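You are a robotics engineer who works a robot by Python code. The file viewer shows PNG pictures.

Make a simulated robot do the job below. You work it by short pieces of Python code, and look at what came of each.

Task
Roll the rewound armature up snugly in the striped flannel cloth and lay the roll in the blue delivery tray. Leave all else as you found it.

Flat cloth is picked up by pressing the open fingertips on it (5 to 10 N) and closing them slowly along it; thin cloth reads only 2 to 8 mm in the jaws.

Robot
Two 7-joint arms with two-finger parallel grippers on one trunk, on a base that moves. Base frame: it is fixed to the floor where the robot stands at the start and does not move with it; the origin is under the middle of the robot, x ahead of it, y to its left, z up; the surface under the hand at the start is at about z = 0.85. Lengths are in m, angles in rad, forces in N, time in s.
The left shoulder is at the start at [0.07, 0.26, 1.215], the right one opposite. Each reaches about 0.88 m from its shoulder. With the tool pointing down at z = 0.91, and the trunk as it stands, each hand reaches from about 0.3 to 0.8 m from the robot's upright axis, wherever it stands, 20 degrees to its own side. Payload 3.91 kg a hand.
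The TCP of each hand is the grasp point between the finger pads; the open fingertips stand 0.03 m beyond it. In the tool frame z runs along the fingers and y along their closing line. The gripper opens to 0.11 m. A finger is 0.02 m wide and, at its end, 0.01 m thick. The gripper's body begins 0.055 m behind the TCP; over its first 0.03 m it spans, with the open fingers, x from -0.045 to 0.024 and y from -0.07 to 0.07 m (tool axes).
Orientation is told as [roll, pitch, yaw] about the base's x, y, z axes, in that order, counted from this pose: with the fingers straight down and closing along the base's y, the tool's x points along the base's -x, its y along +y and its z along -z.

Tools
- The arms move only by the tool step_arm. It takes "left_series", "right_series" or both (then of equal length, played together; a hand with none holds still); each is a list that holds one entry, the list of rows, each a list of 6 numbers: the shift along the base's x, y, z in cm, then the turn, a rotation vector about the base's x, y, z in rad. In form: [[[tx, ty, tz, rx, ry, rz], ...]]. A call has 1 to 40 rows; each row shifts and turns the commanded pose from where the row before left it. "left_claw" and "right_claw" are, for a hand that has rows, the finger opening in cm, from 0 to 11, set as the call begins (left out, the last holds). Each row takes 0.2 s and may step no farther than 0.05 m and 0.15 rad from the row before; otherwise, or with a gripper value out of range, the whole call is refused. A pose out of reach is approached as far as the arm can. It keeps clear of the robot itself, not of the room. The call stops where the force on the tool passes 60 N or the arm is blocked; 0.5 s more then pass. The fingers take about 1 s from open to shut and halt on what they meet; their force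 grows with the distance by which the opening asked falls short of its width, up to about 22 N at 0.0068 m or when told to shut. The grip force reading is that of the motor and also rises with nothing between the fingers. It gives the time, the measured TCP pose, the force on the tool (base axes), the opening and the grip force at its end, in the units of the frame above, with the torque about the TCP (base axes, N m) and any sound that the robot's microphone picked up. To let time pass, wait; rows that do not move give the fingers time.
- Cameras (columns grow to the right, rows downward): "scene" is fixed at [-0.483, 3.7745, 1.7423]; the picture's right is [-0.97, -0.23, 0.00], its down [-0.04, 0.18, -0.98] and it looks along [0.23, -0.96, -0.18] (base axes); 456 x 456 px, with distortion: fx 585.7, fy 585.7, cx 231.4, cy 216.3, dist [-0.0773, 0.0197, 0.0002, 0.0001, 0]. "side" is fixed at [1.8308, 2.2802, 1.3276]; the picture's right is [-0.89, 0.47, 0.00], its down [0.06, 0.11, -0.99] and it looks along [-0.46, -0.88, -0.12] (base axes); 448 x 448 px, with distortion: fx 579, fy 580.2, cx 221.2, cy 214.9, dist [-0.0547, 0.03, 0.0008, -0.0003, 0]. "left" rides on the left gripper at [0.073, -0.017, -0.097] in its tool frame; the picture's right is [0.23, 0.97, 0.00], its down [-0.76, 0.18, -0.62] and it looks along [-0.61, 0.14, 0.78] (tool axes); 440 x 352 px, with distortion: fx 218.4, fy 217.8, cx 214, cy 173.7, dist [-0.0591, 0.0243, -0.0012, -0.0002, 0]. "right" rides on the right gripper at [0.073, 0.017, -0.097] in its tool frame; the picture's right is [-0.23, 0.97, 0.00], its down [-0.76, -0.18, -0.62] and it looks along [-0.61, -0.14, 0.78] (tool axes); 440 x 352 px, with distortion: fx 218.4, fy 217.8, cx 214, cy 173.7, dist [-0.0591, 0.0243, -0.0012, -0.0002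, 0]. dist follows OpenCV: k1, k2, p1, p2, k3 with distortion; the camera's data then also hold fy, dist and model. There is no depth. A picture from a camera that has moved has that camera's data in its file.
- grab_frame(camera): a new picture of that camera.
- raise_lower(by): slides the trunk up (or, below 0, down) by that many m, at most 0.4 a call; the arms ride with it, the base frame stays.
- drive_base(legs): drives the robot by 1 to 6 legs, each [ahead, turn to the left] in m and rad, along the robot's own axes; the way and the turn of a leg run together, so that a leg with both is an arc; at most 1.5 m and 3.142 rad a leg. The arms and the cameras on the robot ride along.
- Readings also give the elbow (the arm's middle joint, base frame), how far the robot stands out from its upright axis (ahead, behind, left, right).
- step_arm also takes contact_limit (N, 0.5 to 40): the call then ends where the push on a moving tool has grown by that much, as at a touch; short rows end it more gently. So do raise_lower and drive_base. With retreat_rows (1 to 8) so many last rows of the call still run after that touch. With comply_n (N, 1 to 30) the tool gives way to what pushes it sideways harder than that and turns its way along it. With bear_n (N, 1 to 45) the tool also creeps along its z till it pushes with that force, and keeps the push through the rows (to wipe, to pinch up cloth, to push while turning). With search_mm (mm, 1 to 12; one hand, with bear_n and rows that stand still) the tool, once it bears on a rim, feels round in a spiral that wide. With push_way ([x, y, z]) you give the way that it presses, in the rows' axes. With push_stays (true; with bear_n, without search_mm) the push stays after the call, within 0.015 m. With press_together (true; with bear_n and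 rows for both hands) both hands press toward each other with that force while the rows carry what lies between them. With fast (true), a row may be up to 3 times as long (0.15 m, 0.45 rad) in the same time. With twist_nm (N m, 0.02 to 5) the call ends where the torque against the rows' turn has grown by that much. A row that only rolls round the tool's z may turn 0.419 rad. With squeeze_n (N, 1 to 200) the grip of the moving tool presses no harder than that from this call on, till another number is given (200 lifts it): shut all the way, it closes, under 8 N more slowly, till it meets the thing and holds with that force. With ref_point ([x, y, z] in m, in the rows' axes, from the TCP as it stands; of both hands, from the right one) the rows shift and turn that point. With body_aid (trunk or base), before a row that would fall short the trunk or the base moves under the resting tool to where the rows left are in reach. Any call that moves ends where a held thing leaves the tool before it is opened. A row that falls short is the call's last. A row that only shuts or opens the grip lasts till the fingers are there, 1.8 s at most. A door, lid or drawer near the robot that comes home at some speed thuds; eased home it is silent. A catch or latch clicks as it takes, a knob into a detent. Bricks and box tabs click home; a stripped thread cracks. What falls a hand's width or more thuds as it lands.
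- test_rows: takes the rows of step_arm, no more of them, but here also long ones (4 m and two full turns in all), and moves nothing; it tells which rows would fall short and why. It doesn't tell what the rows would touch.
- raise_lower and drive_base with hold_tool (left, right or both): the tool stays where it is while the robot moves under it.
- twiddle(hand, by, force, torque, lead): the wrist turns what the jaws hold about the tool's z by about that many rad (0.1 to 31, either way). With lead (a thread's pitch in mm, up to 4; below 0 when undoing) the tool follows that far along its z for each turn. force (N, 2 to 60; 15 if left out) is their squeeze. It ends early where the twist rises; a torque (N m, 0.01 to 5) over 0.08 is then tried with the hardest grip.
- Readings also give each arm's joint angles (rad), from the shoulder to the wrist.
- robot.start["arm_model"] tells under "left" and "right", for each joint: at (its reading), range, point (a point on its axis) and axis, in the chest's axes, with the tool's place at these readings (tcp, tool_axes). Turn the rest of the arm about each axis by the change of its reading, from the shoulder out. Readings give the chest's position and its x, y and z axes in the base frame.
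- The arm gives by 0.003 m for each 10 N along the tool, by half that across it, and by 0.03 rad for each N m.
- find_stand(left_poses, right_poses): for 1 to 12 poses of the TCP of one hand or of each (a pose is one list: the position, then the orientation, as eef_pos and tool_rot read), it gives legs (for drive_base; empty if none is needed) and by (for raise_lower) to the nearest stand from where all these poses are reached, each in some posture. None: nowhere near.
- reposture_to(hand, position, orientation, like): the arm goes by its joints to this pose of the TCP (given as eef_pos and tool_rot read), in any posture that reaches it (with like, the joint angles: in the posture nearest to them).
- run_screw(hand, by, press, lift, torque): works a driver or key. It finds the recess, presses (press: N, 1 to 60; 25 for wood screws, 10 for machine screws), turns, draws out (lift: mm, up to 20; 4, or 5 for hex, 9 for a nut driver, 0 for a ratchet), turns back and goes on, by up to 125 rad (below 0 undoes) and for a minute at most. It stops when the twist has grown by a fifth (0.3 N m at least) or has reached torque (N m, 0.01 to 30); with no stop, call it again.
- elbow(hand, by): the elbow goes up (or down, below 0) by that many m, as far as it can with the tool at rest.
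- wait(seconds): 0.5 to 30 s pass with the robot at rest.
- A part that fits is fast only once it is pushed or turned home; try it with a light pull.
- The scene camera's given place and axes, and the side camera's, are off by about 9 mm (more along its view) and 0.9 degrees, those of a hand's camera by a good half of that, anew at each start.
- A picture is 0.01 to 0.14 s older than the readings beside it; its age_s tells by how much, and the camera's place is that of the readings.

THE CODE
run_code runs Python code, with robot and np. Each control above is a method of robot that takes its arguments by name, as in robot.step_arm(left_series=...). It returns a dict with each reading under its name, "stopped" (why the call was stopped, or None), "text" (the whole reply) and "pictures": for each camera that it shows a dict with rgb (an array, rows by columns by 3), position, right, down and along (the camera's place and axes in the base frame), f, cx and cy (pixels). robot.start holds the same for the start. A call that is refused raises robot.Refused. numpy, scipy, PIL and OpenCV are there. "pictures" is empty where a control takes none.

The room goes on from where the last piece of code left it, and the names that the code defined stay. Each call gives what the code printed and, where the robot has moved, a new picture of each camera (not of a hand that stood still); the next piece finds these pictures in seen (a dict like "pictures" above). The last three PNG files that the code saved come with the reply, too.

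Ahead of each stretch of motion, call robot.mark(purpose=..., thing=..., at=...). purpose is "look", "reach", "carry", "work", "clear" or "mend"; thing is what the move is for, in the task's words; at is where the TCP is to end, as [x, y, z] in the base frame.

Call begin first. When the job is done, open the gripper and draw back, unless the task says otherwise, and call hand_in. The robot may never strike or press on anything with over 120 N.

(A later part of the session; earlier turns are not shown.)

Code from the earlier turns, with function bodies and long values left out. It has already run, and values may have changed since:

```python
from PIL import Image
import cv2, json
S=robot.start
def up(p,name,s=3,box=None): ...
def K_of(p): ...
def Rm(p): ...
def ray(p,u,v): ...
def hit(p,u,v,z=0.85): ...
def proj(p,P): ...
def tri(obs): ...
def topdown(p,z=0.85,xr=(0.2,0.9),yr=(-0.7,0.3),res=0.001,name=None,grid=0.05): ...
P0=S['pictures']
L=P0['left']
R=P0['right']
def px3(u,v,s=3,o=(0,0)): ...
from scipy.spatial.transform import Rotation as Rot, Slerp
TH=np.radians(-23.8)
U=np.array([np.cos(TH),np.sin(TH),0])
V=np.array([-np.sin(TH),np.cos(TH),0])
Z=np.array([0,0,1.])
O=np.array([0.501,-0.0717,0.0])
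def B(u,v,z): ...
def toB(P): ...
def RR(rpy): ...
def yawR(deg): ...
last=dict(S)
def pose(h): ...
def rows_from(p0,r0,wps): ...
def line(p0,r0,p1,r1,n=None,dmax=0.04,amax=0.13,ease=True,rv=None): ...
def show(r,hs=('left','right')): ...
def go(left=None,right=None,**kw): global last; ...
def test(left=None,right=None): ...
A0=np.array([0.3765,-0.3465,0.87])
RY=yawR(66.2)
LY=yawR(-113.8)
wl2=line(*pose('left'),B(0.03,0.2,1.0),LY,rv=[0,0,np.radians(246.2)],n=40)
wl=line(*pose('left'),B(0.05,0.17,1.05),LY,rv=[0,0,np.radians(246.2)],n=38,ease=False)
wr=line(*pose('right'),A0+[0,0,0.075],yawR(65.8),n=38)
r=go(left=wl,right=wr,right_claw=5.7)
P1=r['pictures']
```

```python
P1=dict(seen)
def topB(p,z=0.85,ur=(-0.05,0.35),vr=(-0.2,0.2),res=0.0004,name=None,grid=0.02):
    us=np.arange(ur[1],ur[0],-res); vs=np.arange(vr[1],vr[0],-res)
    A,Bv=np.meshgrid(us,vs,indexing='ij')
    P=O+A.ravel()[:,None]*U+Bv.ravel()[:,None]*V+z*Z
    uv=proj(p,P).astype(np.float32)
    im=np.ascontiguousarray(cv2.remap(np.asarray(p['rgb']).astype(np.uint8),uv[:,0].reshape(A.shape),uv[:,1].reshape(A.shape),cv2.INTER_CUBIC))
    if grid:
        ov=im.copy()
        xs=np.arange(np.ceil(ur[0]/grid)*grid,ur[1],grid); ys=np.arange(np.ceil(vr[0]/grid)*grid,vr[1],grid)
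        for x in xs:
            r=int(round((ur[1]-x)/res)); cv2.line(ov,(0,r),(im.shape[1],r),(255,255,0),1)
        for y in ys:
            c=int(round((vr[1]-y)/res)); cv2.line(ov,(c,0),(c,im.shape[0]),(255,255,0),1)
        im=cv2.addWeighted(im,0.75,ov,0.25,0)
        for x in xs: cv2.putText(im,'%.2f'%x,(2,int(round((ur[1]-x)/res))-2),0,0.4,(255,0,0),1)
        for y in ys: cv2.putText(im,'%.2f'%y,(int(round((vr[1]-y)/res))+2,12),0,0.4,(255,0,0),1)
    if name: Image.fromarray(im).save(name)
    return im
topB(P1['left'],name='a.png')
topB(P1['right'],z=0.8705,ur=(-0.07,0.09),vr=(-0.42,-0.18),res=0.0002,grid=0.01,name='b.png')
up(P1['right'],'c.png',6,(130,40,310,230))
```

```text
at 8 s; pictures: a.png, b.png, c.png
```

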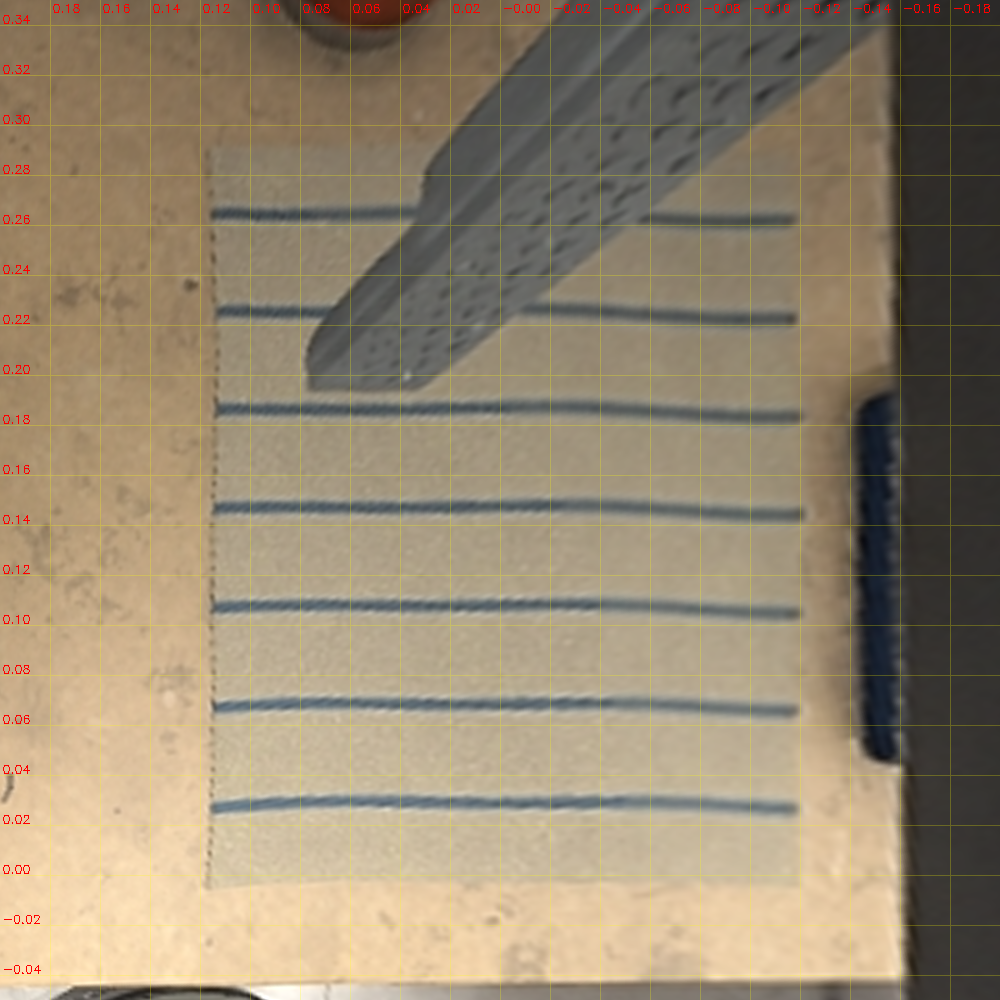

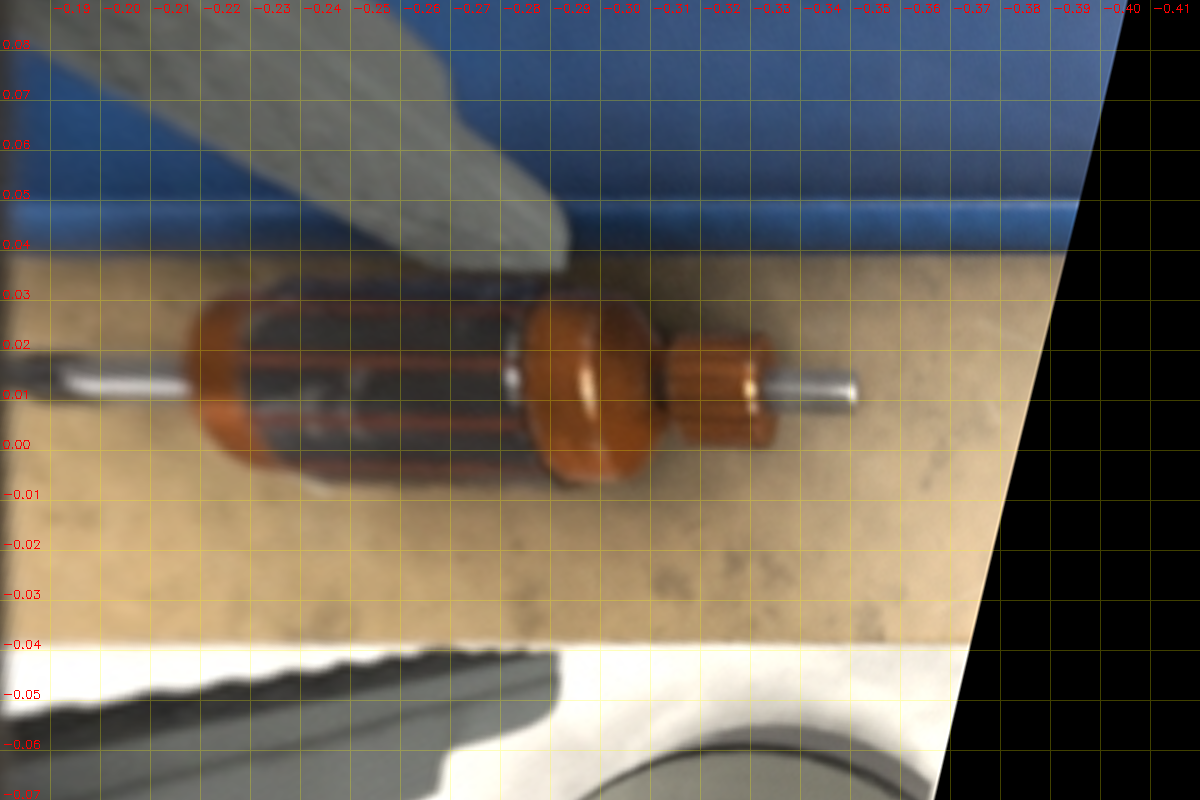

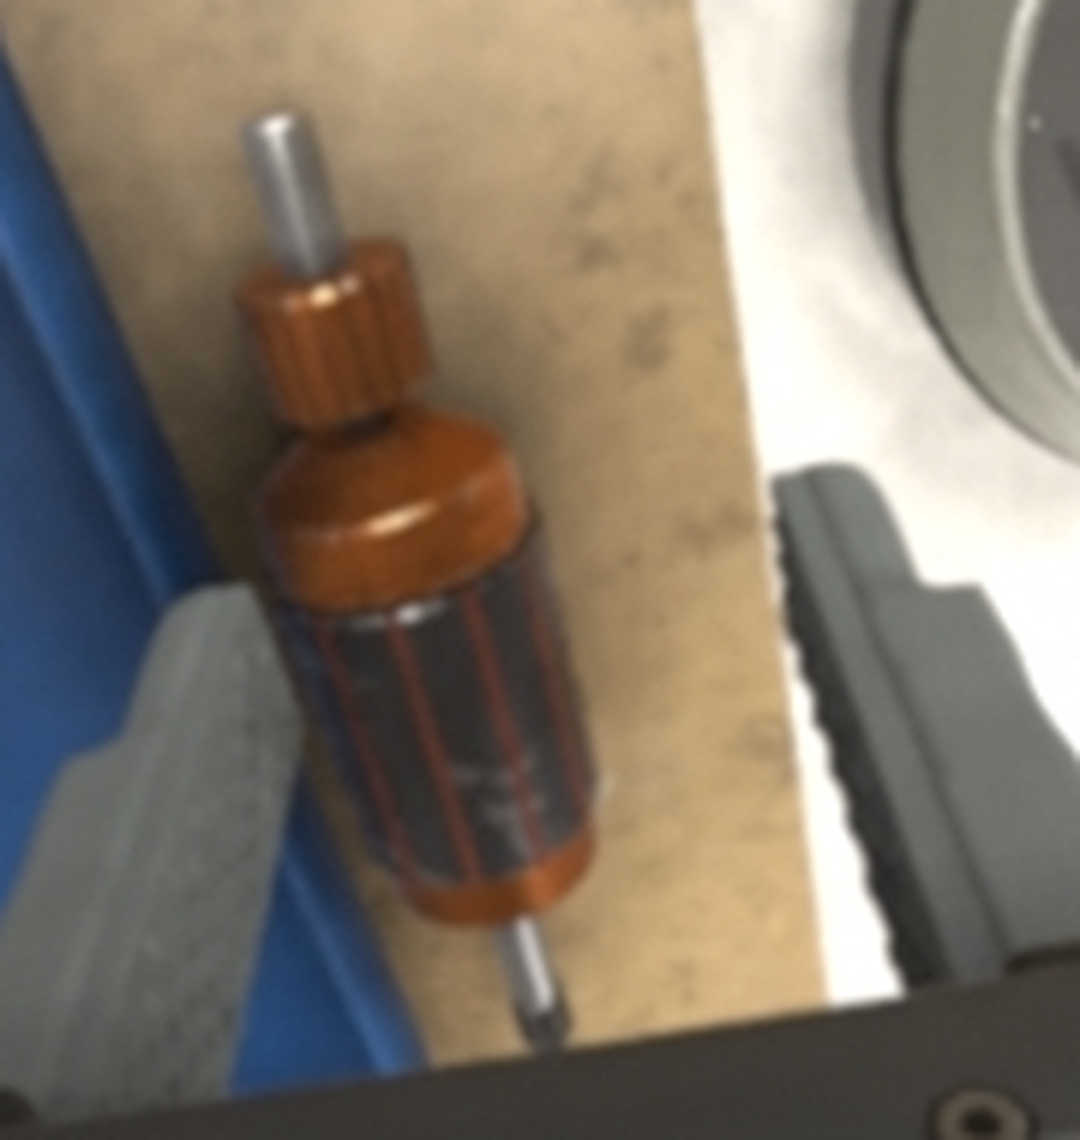

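```python
a=topB(P0['right'],z=0.85,ur=(-0.07,0.22),vr=(-0.5,-0.12),res=0.0005,grid=0.02)
b=topB(P1['right'],z=0.85,ur=(-0.07,0.22),vr=(-0.5,-0.12),res=0.0005,grid=0.02)
Image.fromarray(np.vstack([a,b])).save('a.png')
print({k:v for k,v in P1['right'].items() if k!='rgb'})
def crop(p,box,s): return np.array(Image.fromarray(np.asarray(p['rgb']).astype(np.uint8)).crop(box).resize(((box[2]-box[0])*s,(box[3]-box[1])*s),Image.LANCZOS))
Image.fromarray(np.vstack([np.hstack([crop(P0['scene'],(200,205,270,245),9),crop(P1['scene'],(200,205,270,245),9)]),np.hstack([crop(P0['side'],(185,215,255,255),9),crop(P1['side'],(185,215,255,255),9)])])).save('b.png')
```

```text
{'position': array([ 0.329 , -0.4061,  1.0407]), 'right': array([-0.7947,  0.607 ,  0.002 ]), 'down': array([0.4757, 0.6207, 0.6231]), 'along': array([ 0.377 ,  0.4962, -0.782 ]), 'f': 218.4, 'cx': 214.0, 'cy': 173.7, 'fy': 217.8, 'dist': array([-0.0591,  0.0243, -0.0012, -0.0002,  0.    ]), 'model': 'radial', 'age_s': 0.016}
at 8 s; pictures: a.png, b.png
```

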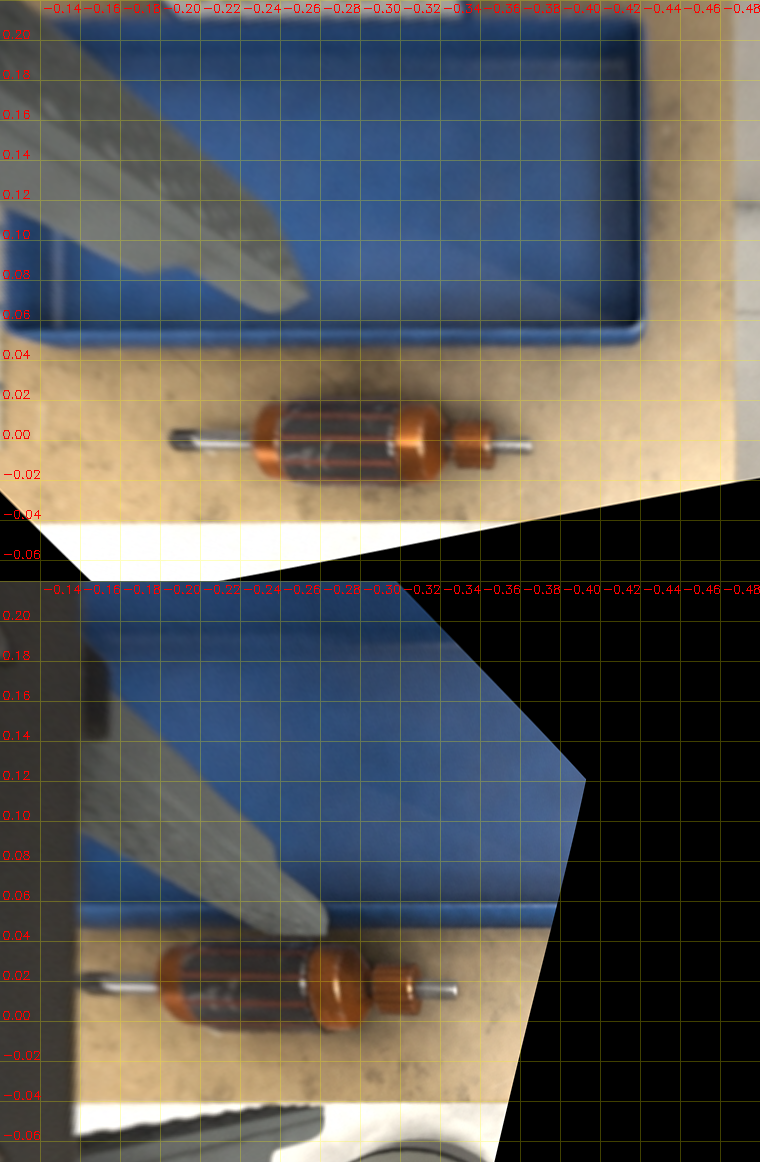

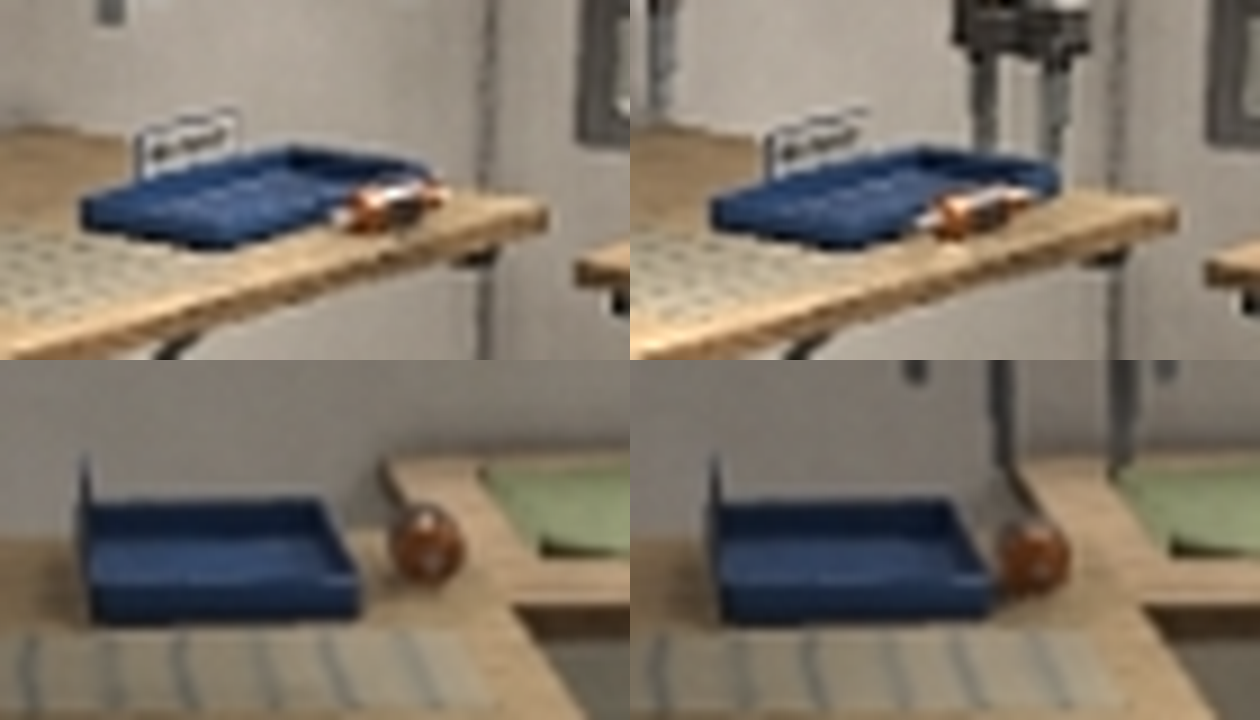

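```python
g=robot.grab_frame(camera='right')['pictures']['right']
d=np.abs(np.asarray(g['rgb']).astype(float)-np.asarray(P1['right']['rgb'])).mean(2)
print('diff',d[50:215,165:240].mean(),d.mean())
if d[50:215,165:240].mean()<6:
    tgt=B(0.0135,-0.2635,0.926)
    robot.mark(purpose='reach',thing='rewound armature',at=list(B(0.0135,-0.2635,0.893)))
    p,q=pose('right')
    w=line(p,q,tgt,yawR(65.6),n=5)
    r=go(right=w,right_claw=5.0); show(r,['right'])
    g=robot.grab_frame(camera='right')['pictures']['right']; P2=g
    topB(g,z=0.8705,ur=(-0.05,0.09),vr=(-0.38,-0.16),res=0.0002,grid=0.01,name='b.png')
    im=crop(g,(130,40,310,230),6).copy()
    p,q=pose('right'); gp=r['right_finger_gap']/2
    for y in (-gp,gp,-gp-0.01,gp+0.01):
        for x in (-0.01,0.01):
            uv=proj(g,p+q.apply([x,y,-0.03]))[0]; cv2.circle(im,(int((uv[0]-130+.5)*6),int((uv[1]-40+.5)*6)),4,(255,0,0),-1)
    Image.fromarray(im).save('c.png')
```

```text
diff 12.556713804713805 11.167073433195593
at 8 s; pictures: none, as the robot has not moved
```

```python
Image.fromarray(np.hstack([crop(P1['right'],(130,40,310,230),4),crop(g,(130,40,310,230),4)])).save('a.png')
print(np.asarray(g['rgb']).mean((0,1)),np.asarray(P1['right']['rgb']).mean((0,1)))
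```

```text
[89.7823 89.2897 88.4865] [100.8952 100.4412  99.6722]
at 8 s; pictures: a.png
```

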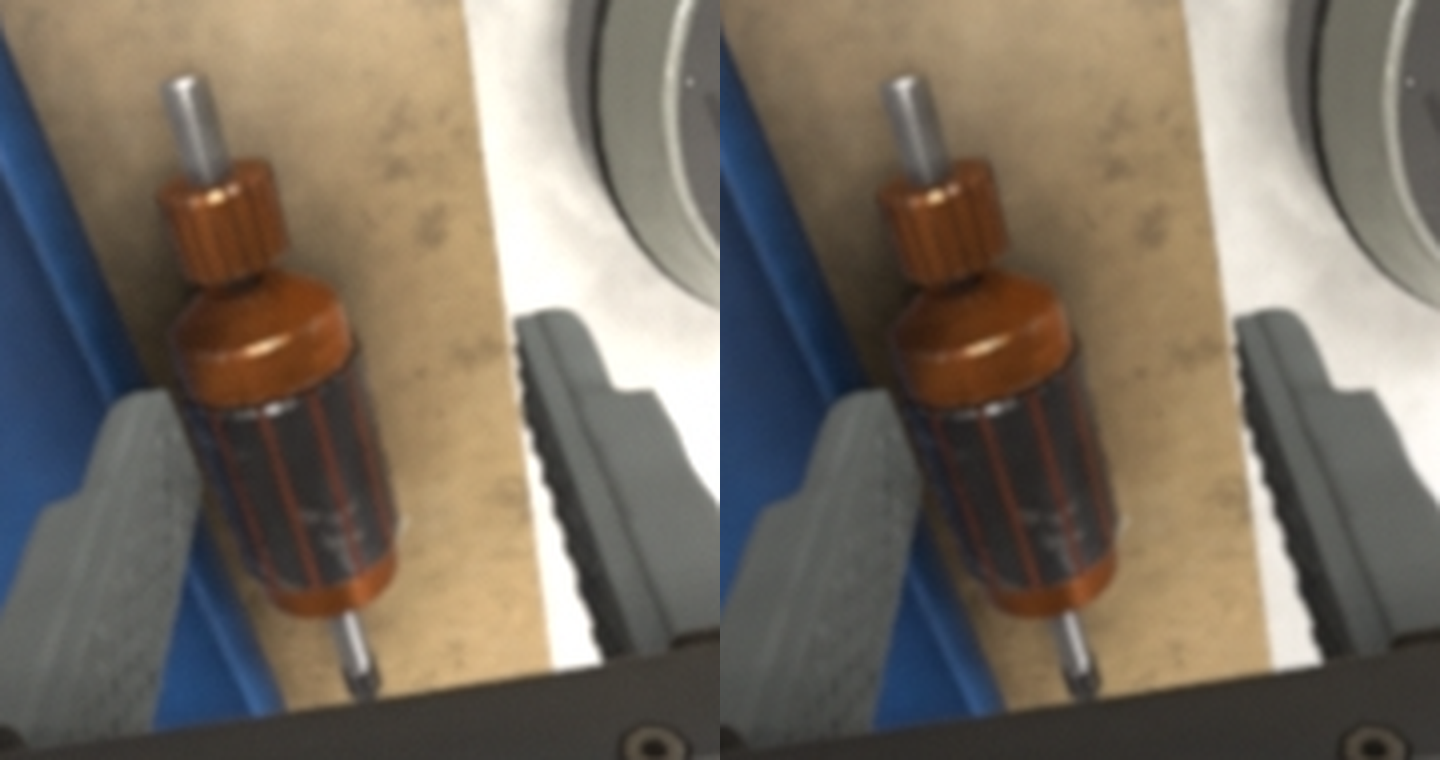

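```python
tgt=B(0.0135,-0.2635,0.926)
robot.mark(purpose='reach',thing='rewound armature',at=[float(x) for x in B(0.0135,-0.2635,0.893)])
p,q=pose('right')
w=line(p,q,tgt,yawR(65.6),n=4)
r=go(right=w,right_claw=5.0); show(r,['right'])
g=robot.grab_frame(camera='right')['pictures']['right']; P2=g
topB(g,z=0.8705,ur=(-0.05,0.09),vr=(-0.38,-0.16),res=0.0002,grid=0.01,name='b.png')
im=crop(g,(130,40,310,230),6).copy()
p,q=pose('right'); gp=r['right_finger_gap']/2
for y in (-gp,gp,-gp-0.01,gp+0.01):
    for x in (-0.01,0.01):
        uv=proj(g,p+q.apply([x,y,-0.03]))[0]; cv2.circle(im,(int((uv[0]-130+.5)*6),int((uv[1]-40+.5)*6)),4,(255,0,0),-1)
Image.fromarray(im).save('c.png')
```

```text
stopped: None t 9.7
right pos [ 0.4072 -0.3179  0.9249] B [ 0.0135 -0.2631  0.9249] rot [ 0.1  0.  65.7] F [0.7, 0.3, -0.4] T [0.01, -0.02, -0.01] gap 0.0495 gf 0.0
   q [-1.019, 2.492, 0.557, 2.255, -0.803, -0.026, 1.789] elb [0.3492, -0.479, 1.3557]
at 10 s; pictures: scene, right, side, b.png, c.png
```

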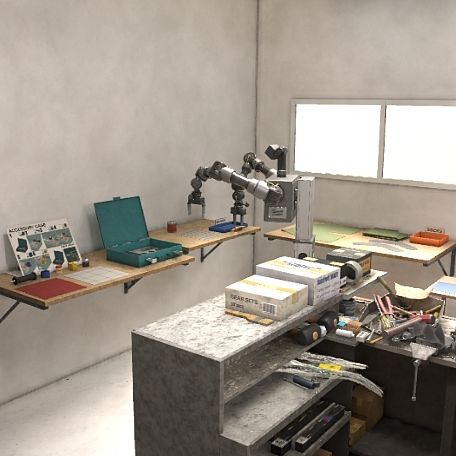

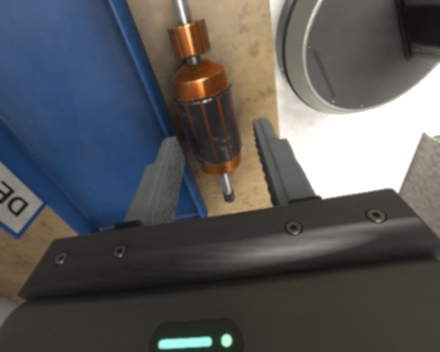

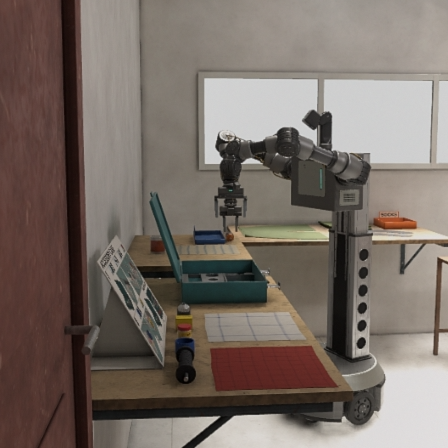

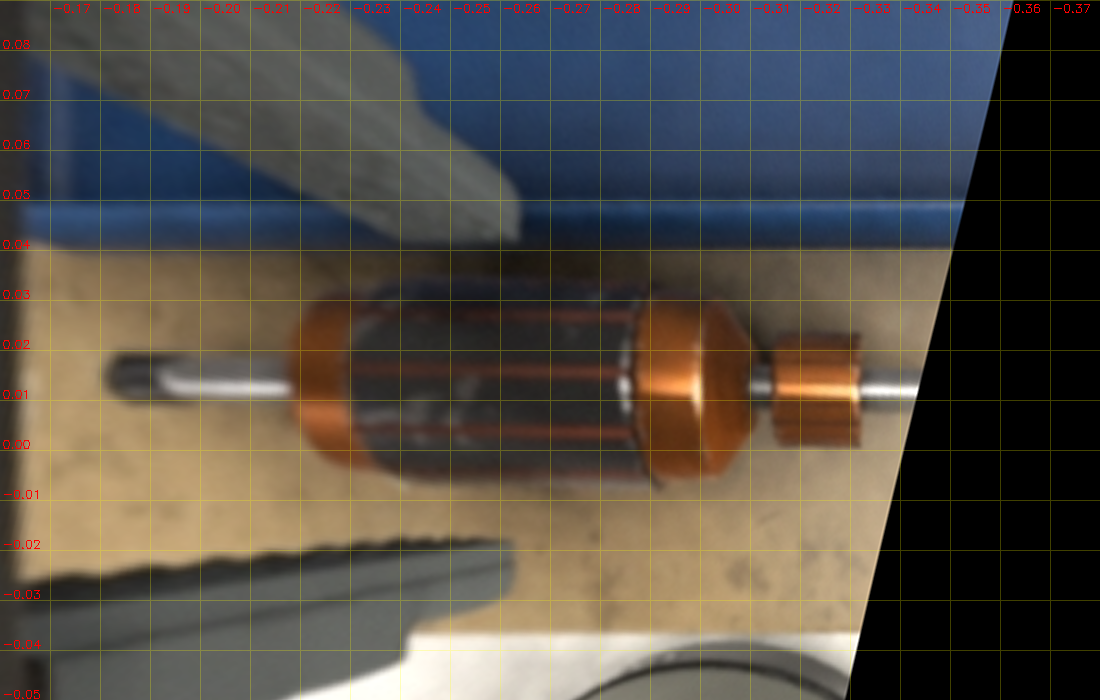

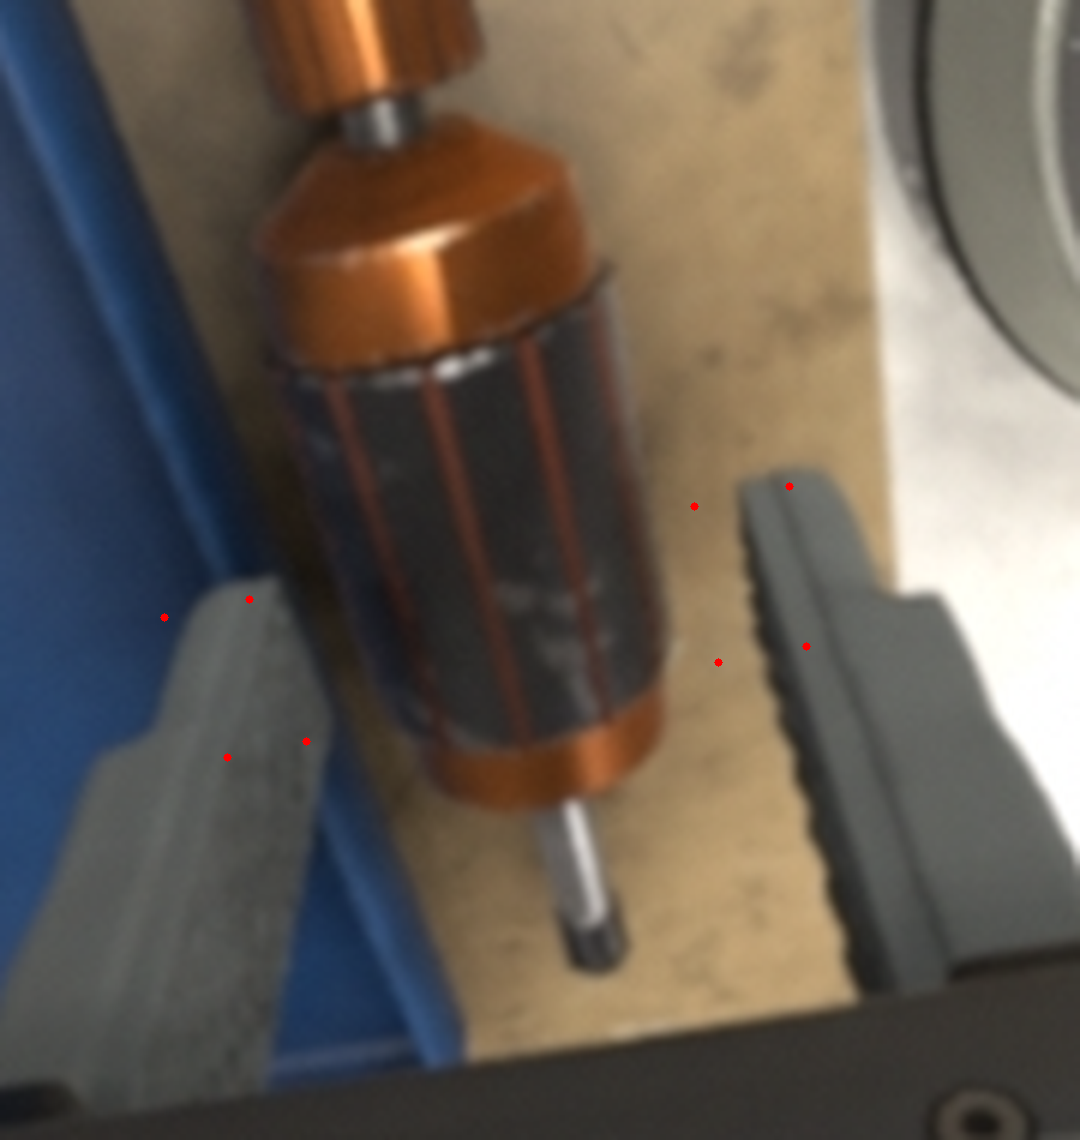

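```python
p,q=pose('right')
w=line(p,q,B(0.0143,-0.263,0.8915),q,n=6,ease=False)
r=go(right=w,contact_limit=6); show(r,['right'])
if r['stopped'] is None:
    p,q=pose('right')
    r=go(right=[(p,q)]*5,right_claw=0); show(r,['right'])
```

```text
stopped: None t 11.4
right pos [ 0.4092 -0.3191  0.8928] B [ 0.0158 -0.2634  0.8928] rot [ 0.1  0.  65.7] F [-1.2, -0.5, -0.1] T [-0.02, -0.01, 0.01] gap 0.0494 gf 0.1
   q [-1.114, 2.505, 0.545, 2.208, -0.764, -0.089, 1.759] elb [0.3609, -0.4741, 1.3303]
stopped: None t 13.1
right pos [ 0.4092 -0.3195  0.8925] B [ 0.016  -0.2638  0.8925] rot [ 0.   0.  65.7] F [2.2, 1.0, 0.2] T [-0.04, -0.04, 0.03] gap 0.0411 gf 22.3
   q [-1.114, 2.503, 0.543, 2.21, -0.764, -0.093, 1.758] elb [0.3642, -0.4735, 1.3284]
at 13 s; pictures: scene, right, side
```

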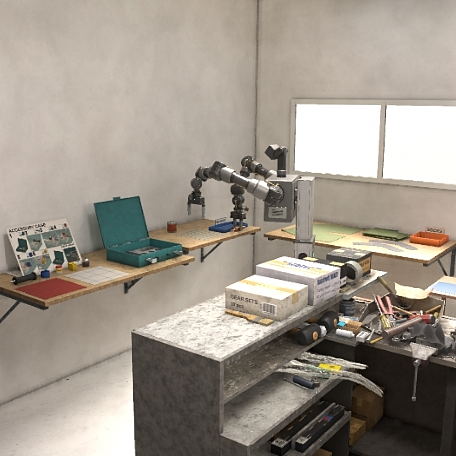

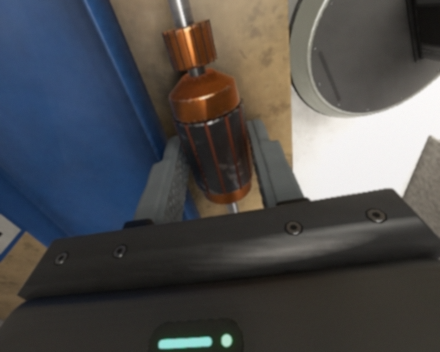

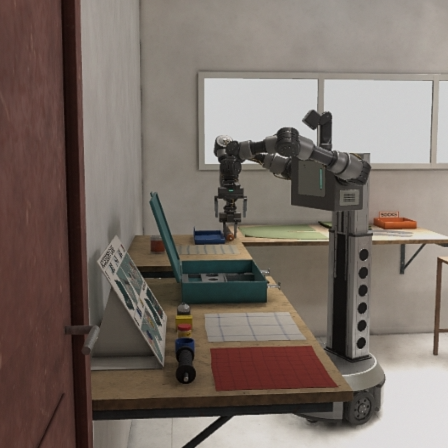

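```python
from scipy.interpolate import CubicSpline, PchipInterpolator
def spline(pts,rots,n,ease=True):
    pts=np.array(pts); d=np.r_[0,np.cumsum(np.linalg.norm(np.diff(pts,axis=0),axis=1)+1e-6)]; d/=d[-1]
    cs=PchipInterpolator(d,pts); sl=Slerp(d,Rot.concatenate(rots))
    out=[]
    for i in range(1,n+1):
        t=i/n
        if ease: t=0.4*t+0.6*(3*t*t-2*t**3)
        t=min(t,1.0)
        out.append((cs(t),sl(t)))
    return out
def mark(pu,th,at): robot.mark(purpose=pu,thing=th,at=[float(x) for x in at])
p,q=pose('right')
q1=yawR(66.0)
w=spline([p,B(0.014,-0.263,0.925),B(0.03,-0.22,0.955),B(0.10,-0.04,0.945),B(0.112,-0.001,0.905)],[q,q,q,q1,q1],16)
test(right=w)
mark('carry','rewound armature',B(0.112,-0.001,0.894))
r=go(right=w+[w[-1]]*2); show(r,['right'])
gl=robot.grab_frame(camera='left')['pictures']['left']; gr=robot.grab_frame(camera='right')['pictures']['right']
topB(gl,name='a.png'); topB(gr,name='b.png'); 
```

```text
right hand would fall short: row 7, 8, 9, 10, 11, 12, 13, 14, 15, 16 (row 7: joint 1, 2 at its end (1 is at the shoulder); short by 0.012 m and 0.0 rad; another posture of the arm reaches the last pose; with body_aid the robot looks for a place from which the rows are in reach)
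stopped: None t 15.0
right pos [ 0.4692 -0.2558  0.9561] B [ 0.0452 -0.1813  0.9561] rot [-0.2 -0.2 65.8] F [-0.9, 0.5, -5.2] T [0.02, -0.06, -0.02] gap 0.0411 gf 22.0
   q [-1.161, 2.56, 0.944, 2.059, -1.068, 0.119, 1.826] elb [0.3786, -0.4454, 1.333]
at 15 s; pictures: scene, right, side, a.png, b.png
```

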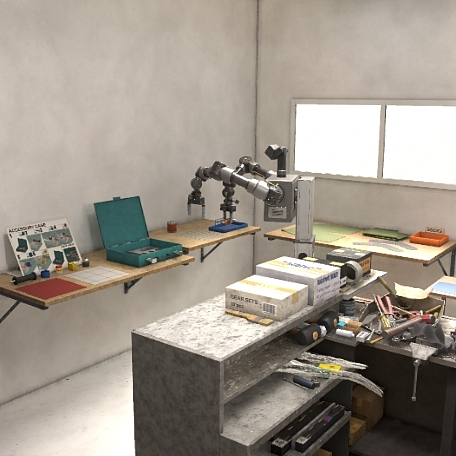

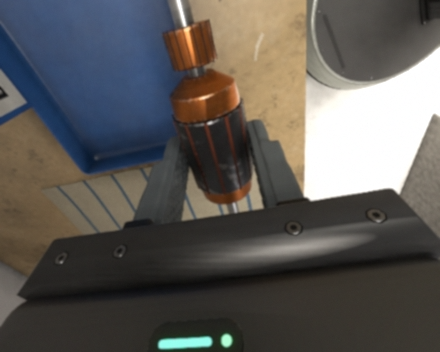

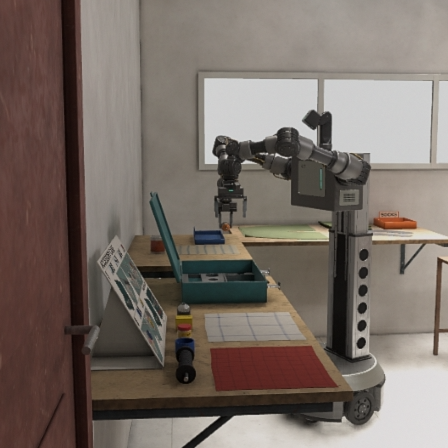

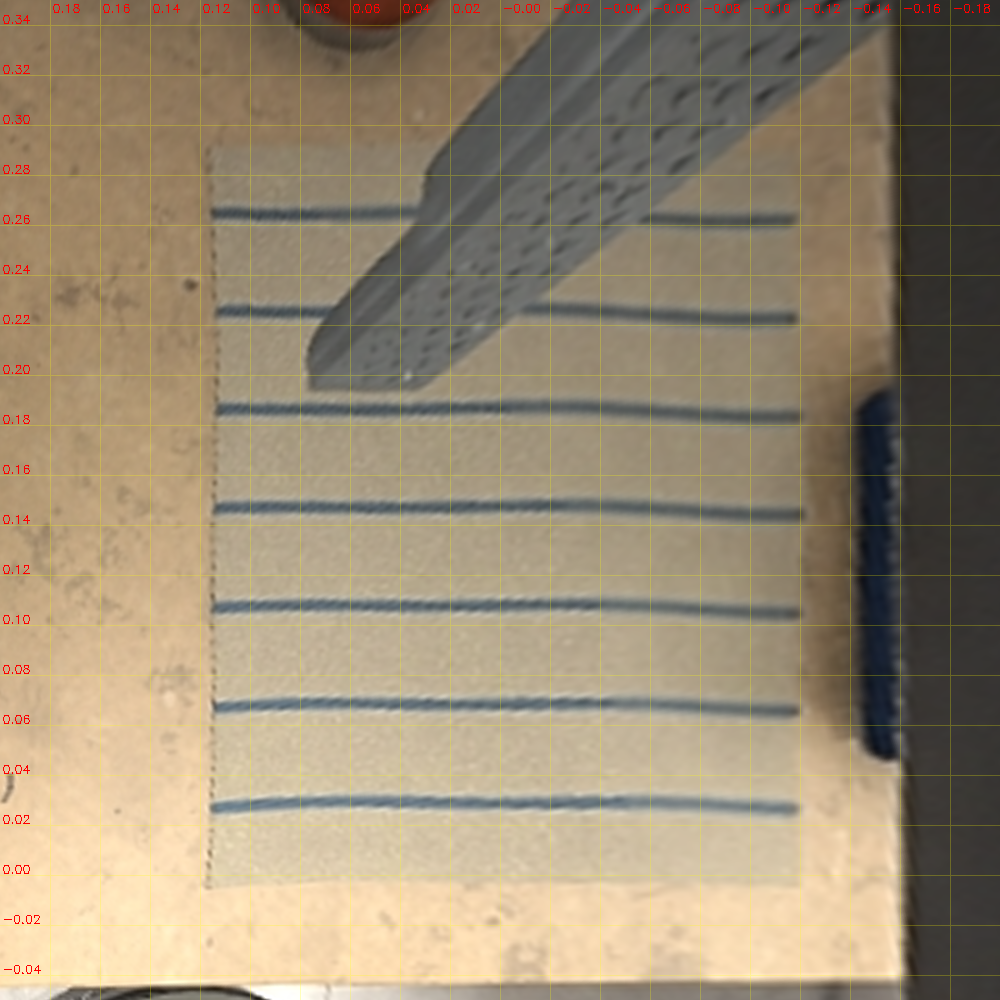

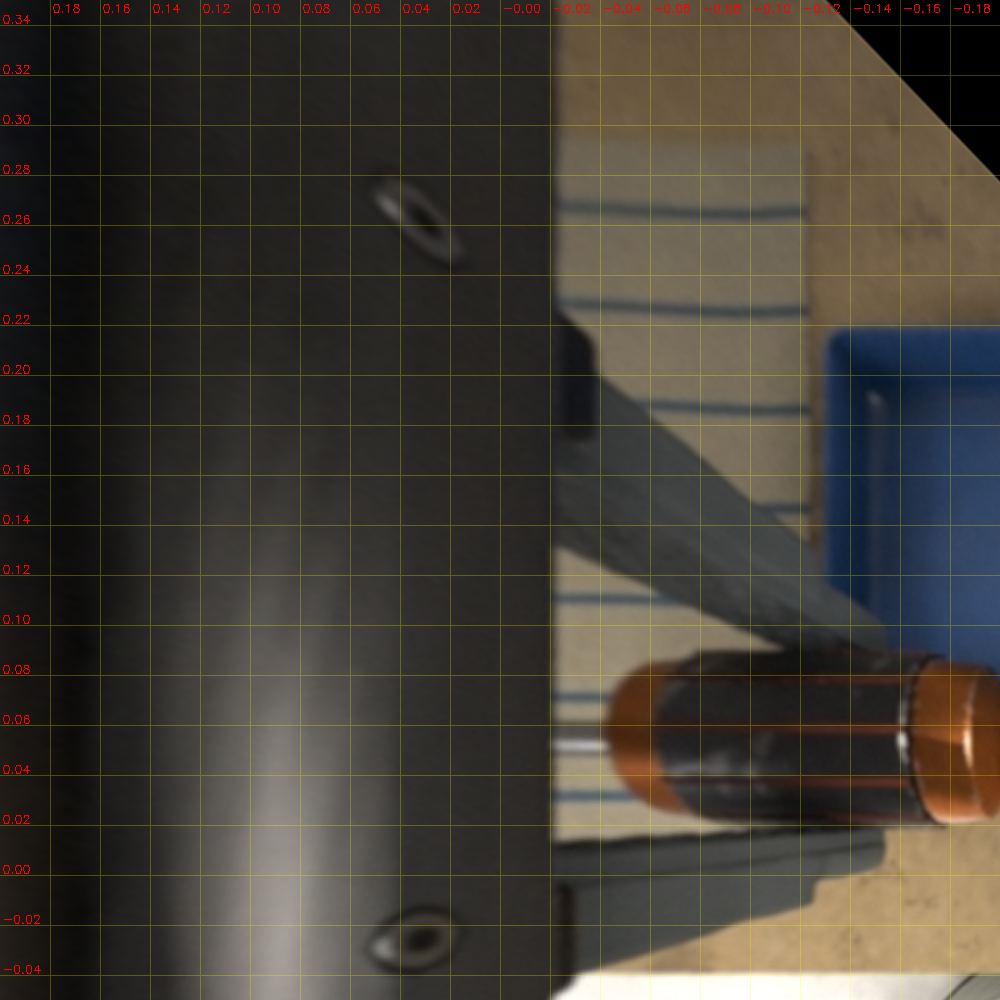

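```python
from scipy.optimize import least_squares
AM=S['arm_model']
T0=np.array([[-1,0,0],[0,1,0],[0,0,-1.]])
def fk(h,q):
    m=AM[h]; Rc=np.eye(3); t=np.zeros(3); pts=[]
    for i in range(7):
        a=np.array(m['axis'][i]);a=a/np.linalg.norm(a); p=np.array(m['point'][i])
        pts.append(Rc@p+t)
        Ri=Rot.from_rotvec(a*(q[i]-m['at'][i])).as_matrix()
        t=Rc@(p-Ri@p)+t; Rc=Rc@Ri
    return Rc@np.array(m['tcp'])+t, Rc@np.array(m['tool_axes']).T, pts
def ik(h,P,Rq,q0,chest=(0,0,1.2155),head=0,margin=0.05,w=0.003):
    Rb=Rot.from_euler('z',head).as_matrix()
    Pc=Rb.T@(np.array(P)-np.array(chest)); Rt=Rb.T@Rq.as_matrix()@T0
    rg=np.array(AM[h]['range']); lo=rg[:,0]+margin; hi=rg[:,1]-margin; mid=(lo+hi)/2
    def f(q):
        p,Rm_,_=fk(h,q)
        return np.r_[(p-Pc),0.3*Rot.from_matrix(Rm_@Rt.T).as_rotvec(),w*((q-mid)/(hi-lo)*2)**3]
    s=least_squares(f,np.clip(q0,lo+1e-3,hi-1e-3),bounds=(lo,hi),max_nfev=60)
    return s.x,np.linalg.norm(s.fun[:6])
print(fk('right',last['right_joint angles'])[0]+last['chest position'],last['right_eef_pos'])
def lean(deg,base): return Rot.from_rotvec(V*np.radians(deg))*base   # +: hand leans away from robot
RP=[('place',B(0.112,0,0.893),RY),('pinch',B(0.02,-0.065,0.88),RY),('fold',B(0.145,-0.065,0.92),lean(45,RY)),('roll0',B(0.085,0,0.92),RY),('roll1',B(0.33,0,0.925),RY),('pick',B(0.29,0,0.89),RY),('tray',B(0.118,-0.295,0.90),RY)]
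LP=[('pinch',B(0.02,0.065,0.88),LY),('fold',B(0.145,0.065,0.92),lean(45,LY)),('obs',B(0.2,0.17,1.0),LY)]
for ch,hd in (((0,0,1.2155),0),((0,0,1.12),0),((0.12,0,1.2155),0),((0.12,0,1.12),0),((0.12,-0.02,1.2155),-0.3)):
    print('--- chest',ch,hd)
    for h,PP,q0s in (('right',RP,([-1.1,2.5,0.9,2,-1,0.1,1.8],[1.9,0.3,-2.1,1.5,-1,0.3,1.8])),('left',LP,([1.979,-0.04,-2.107,1.122,-1.246,0.604,0.737],))):
        for q0 in q0s:
            out=[]
            for n,P,Rq in PP:
                q,e=ik(h,P,Rq,np.array(q0),ch,hd); out.append('%s %.3f'%(n,e))
                if n in('place',) : qq=q
            print(h,q0[0],out,qq.round(2) if h=='right' else '')
```

```text
[ 0.469  -0.2554  0.9571] [0.4692, -0.2558, 0.9561]
--- chest (0, 0, 1.2155) 0
right -1.1 ['place 0.181', 'pinch 0.135', 'fold 0.185', 'roll0 0.166', 'roll1 0.233', 'pick 0.230', 'tray 0.000'] [-1.1   2.52  0.82  1.95 -0.71  0.12  1.7 ]
right 1.9 ['place 0.000', 'pinch 0.000', 'fold 0.053', 'roll0 0.000', 'roll1 0.071', 'pick 0.047', 'tray 0.000'] [ 1.7   0.11 -2.1   1.24 -1.11  0.28  1.58]
left 1.979 ['pinch 0.000', 'fold 0.181', 'obs 0.065'] 
--- chest (0, 0, 1.12) 0
right -1.1 ['place 0.147', 'pinch 0.097', 'fold 0.156', 'roll0 0.138', 'roll1 0.209', 'pick 0.199', 'tray 0.000'] [-1.1   2.52  1.04  1.91 -0.93  0.22  1.71]
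right 1.9 ['place 0.000', 'pinch 0.000', 'fold 0.056', 'roll0 0.000', 'roll1 0.072', 'pick 0.045', 'tray 0.000'] [ 1.91  0.11 -2.16  1.33 -1.11  0.45  1.64]
left 1.979 ['pinch 0.000', 'fold 0.178', 'obs 0.072'] 
--- chest (0.12, 0, 1.2155) 0
right -1.1 ['place 0.142', 'pinch 0.119', 'fold 0.119', 'roll0 0.132', 'roll1 0.158', 'pick 0.161', 'tray 0.000'] [-1.1   2.52  0.83  2.18 -0.76  0.04  1.86]
right 1.9 ['place 0.000', 'pinch 0.000', 'fold 0.000', 'roll0 0.000', 'roll1 0.000', 'pick 0.000', 'tray 0.000'] [ 1.75  0.23 -2.08  1.83 -1.08  0.06  1.98]
left 1.979 ['pinch 0.000', 'fold 0.112', 'obs 0.000'] 
--- chest (0.12, 0, 1.12) 0
right -1.1 ['place 0.106', 'pinch 0.079', 'fold 0.081', 'roll0 0.102', 'roll1 0.132', 'pick 0.127', 'tray 0.000'] [-1.1   2.52  1.11  2.16 -1.    0.18  1.94]
right 1.9 ['place 0.000', 'pinch 0.000', 'fold 0.000', 'roll0 0.000', 'roll1 0.000', 'pick 0.000', 'tray 0.000'] [ 1.99  0.25 -2.07  1.91 -1.08  0.25  2.04]
left 1.979 ['pinch 0.000', 'fold 0.104', 'obs 0.000'] 
--- chest (0.12, -0.02, 1.2155) -0.3
right -1.1 ['place 0.264', 'pinch 0.217', 'fold 0.252', 'roll0 0.252', 'roll1 0.305', 'pick 0.304', 'tray 0.051'] [-1.1   2.52  0.96  2.23 -0.67  0.04  1.66]
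right 1.9 ['place 0.000', 'pinch 0.000', 'fold 0.019', 'roll0 0.000', 'roll1 0.044', 'pick 0.025', 'tray 0.000'] [ 1.71 -0.19 -2.02  1.42 -1.12  0.2   1.74]
left 1.979 ['pinch 0.000', 'fold 0.042', 'obs 0.000']
at 15 s; pictures: none, as the robot has not moved
```

```python
import time
t0=time.time()
RP=[('pinch',B(0.02,-0.065,0.88),RY),('fold',B(0.145,-0.065,0.92),lean(40,RY)),('roll1',B(0.33,0,0.925),RY),('tray',B(0.118,-0.295,0.90),RY)]
LP=[('pinch',B(0.02,0.065,0.88),LY),('fold',B(0.145,0.065,0.92),lean(40,LY)),('obs',B(0.25,0.17,1.0),LY)]
for x,y,hd in ((0.18,0,0),(0.22,0,0),(0.18,-0.018,-0.2),(0.21,-0.02,-0.2),(0.19,-0.03,-0.3),(0.19,0.04,-0.3),(0.17,0.06,-0.415)):
    ch=(x,y,1.2155)
    print('--- chest',ch,hd,'B',toB(ch)[:2])
    for h,PP,q0 in (('right',RP,[1.9,0.3,-2.1,1.5,-1,0.3,1.8]),('left',LP,[1.979,-0.04,-2.107,1.122,-1.246,0.604,0.737])):
        for n,P,Rq in PP:
            q,e=ik(h,P,Rq,np.array(q0),ch,hd); print('   ',h,n,'%.3f'%e,q.round(2))
print(time.time()-t0)
def rpy(R_): return [float(a) for a in R_.as_euler('xyz')]
fs=robot.find_stand(left_poses=[[float(a) for a in P]+rpy(Rq) for n,P,Rq in LP],right_poses=[[float(a) for a in P]+rpy(Rq) for n,P,Rq in RP]); print(fs['text'])
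up(seen['side'],'s.png',4,(170,100,420,448))
```

```text
--- chest (0.18, 0, 1.2155) 0 B [-0.3226 -0.0639]
    right pinch 0.000 [ 1.75  0.16 -2.18  2.43 -1.04 -0.3   2.56]
    right fold 0.000 [ 1.72  0.48 -2.12  1.67 -1.06  0.78  1.6 ]
    right roll1 0.000 [ 1.77  0.27 -2.15  1.26 -1.12  0.34  1.43]
    right tray 0.001 [ 1.95  1.13 -2.36  2.46 -1.16 -0.23  1.64]
    left pinch 0.000 [ 1.71 -0.15 -2.01  1.93 -1.1  -0.03  1.64]
    left fold 0.073 [ 1.78 -0.35 -2.33  1.12 -1.09  1.08  1.04]
    left obs 0.000 [ 1.89 -0.28 -2.28  0.9  -1.09  0.73  0.84]
--- chest (0.22, 0, 1.2155) 0 B [-0.286  -0.0478]
    right pinch 0.017 [ 1.93 -0.14 -2.52  2.46 -0.58 -0.38  2.61]
    right fold 0.000 [ 1.69  0.56 -2.06  1.84 -1.05  0.68  1.7 ]
    right roll1 0.000 [ 1.8   0.35 -2.13  1.49 -1.11  0.25  1.56]
    right tray 0.027 [ 2.02  1.17 -2.52  2.46 -1.09 -0.24  1.55]
    left pinch 0.000 [ 1.71 -0.2  -2.    2.04 -1.11 -0.08  1.78]
    left fold 0.054 [ 1.68 -0.35 -2.11  1.09 -1.42  0.9   0.91]
    left obs 0.000 [ 1.93 -0.19 -2.14  1.17 -1.1   0.56  0.97]
--- chest (0.18, -0.018, 1.2155) -0.2 B [-0.3154 -0.0804]
    right pinch 0.000 [ 1.73 -0.02 -2.06  2.23 -1.08 -0.16  2.38]
    right fold 0.000 [ 1.72  0.11 -2.19  1.4  -1.04  0.94  1.51]
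    right roll1 0.000 [ 1.71 -0.14 -2.23  0.83 -1.12  0.55  1.27]
    right tray 0.000 [ 1.81  0.8  -2.16  2.33 -1.15 -0.16  1.67]
    left pinch 0.000 [ 1.73  0.06 -2.07  2.17 -1.07 -0.13  1.83]
    left fold 0.006 [ 1.71 -0.33 -2.52  0.94 -1.34  1.25  0.77]
    left obs 0.000 [ 1.94  0.12 -2.17  1.33 -1.11  0.48  1.  ]
--- chest (0.21, -0.02, 1.2155) -0.2 B [-0.2871 -0.0701]
    right pinch 0.000 [ 1.73 -0.06 -2.07  2.32 -1.08 -0.22  2.5 ]
    right fold 0.000 [ 1.71  0.18 -2.12  1.55 -1.03  0.84  1.6 ]
    right roll1 0.000 [ 1.75 -0.04 -2.14  1.08 -1.12  0.42  1.39]
    right tray 0.000 [ 1.82  0.81 -2.2   2.43 -1.15 -0.21  1.73]
    left pinch 0.000 [ 1.73  0.   -2.07  2.25 -1.07 -0.18  1.95]
    left fold 0.000 [ 1.79 -0.26 -2.45  1.2  -1.04  1.17  1.12]
    left obs 0.000 [ 1.96  0.16 -2.14  1.49 -1.09  0.42  1.11]
--- chest (0.19, -0.03, 1.2155) -0.3 B [-0.3014 -0.0873]
    right pinch 0.000 [ 1.71 -0.13 -2.02  2.15 -1.1  -0.13  2.33]
    right fold 0.000 [ 1.72 -0.06 -2.22  1.3  -1.03  1.01  1.48]
    right roll1 0.000 [ 1.71 -0.34 -2.4   0.69 -1.02  0.74  1.31]
    right tray 0.000 [ 1.8   0.64 -2.14  2.29 -1.12 -0.14  1.68]
    left pinch 0.000 [ 1.74  0.14 -2.12  2.32 -1.06 -0.22  1.97]
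    left fold 0.000 [ 1.78 -0.08 -2.41  1.29 -1.09  1.08  1.11]
    left obs 0.000 [ 1.98  0.32 -2.17  1.56 -1.11  0.39  1.1 ]
--- chest (0.19, 0.04, 1.2155) -0.3 B [-0.3296 -0.0233]
    right pinch 0.000 [ 1.73  0.06 -2.08  2.25 -1.07 -0.17  2.21]
    right fold 0.000 [ 1.75  0.03 -2.3   1.31 -1.06  1.04  1.34]
    right roll1 0.000 [ 1.7  -0.2  -2.33  0.73 -1.09  0.66  1.16]
    right tray 0.000 [ 1.8   0.83 -2.14  2.19 -1.16 -0.09  1.41]
    left pinch 0.000 [ 1.73 -0.   -2.05  2.13 -1.08 -0.11  1.95]
    left fold 0.002 [ 1.72 -0.31 -2.52  0.96 -1.19  1.29  0.98]
    left obs 0.000 [ 1.95  0.14 -2.16  1.38 -1.1   0.46  1.13]
--- chest (0.17, 0.06, 1.2155) -0.415 B [-0.356  -0.0131]
    right pinch 0.000 [ 1.73  0.03 -2.06  2.08 -1.08 -0.09  1.99]
    right fold 0.003 [ 1.71 -0.25 -2.52  0.93 -1.18  1.3   1.03]
    right roll1 0.026 [ 1.68 -0.35 -2.52  0.56 -0.92  0.83  1.19]
    right tray 0.000 [ 1.79  0.66 -2.12  1.97 -1.12  0.    1.26]
    left pinch 0.000 [ 1.73  0.1  -2.07  2.13 -1.07 -0.11  1.97]
    left fold 0.001 [ 1.72 -0.2  -2.52  0.97 -1.19  1.27  0.99]
    left obs 0.000 [ 1.95  0.25 -2.19  1.4  -1.12  0.45  1.14]
4.095797300338745
legs: [[0.3, 0.0], [0.0, -0.262]]
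by: 0.1
at 15 s; pictures: scene, side, s.png
```

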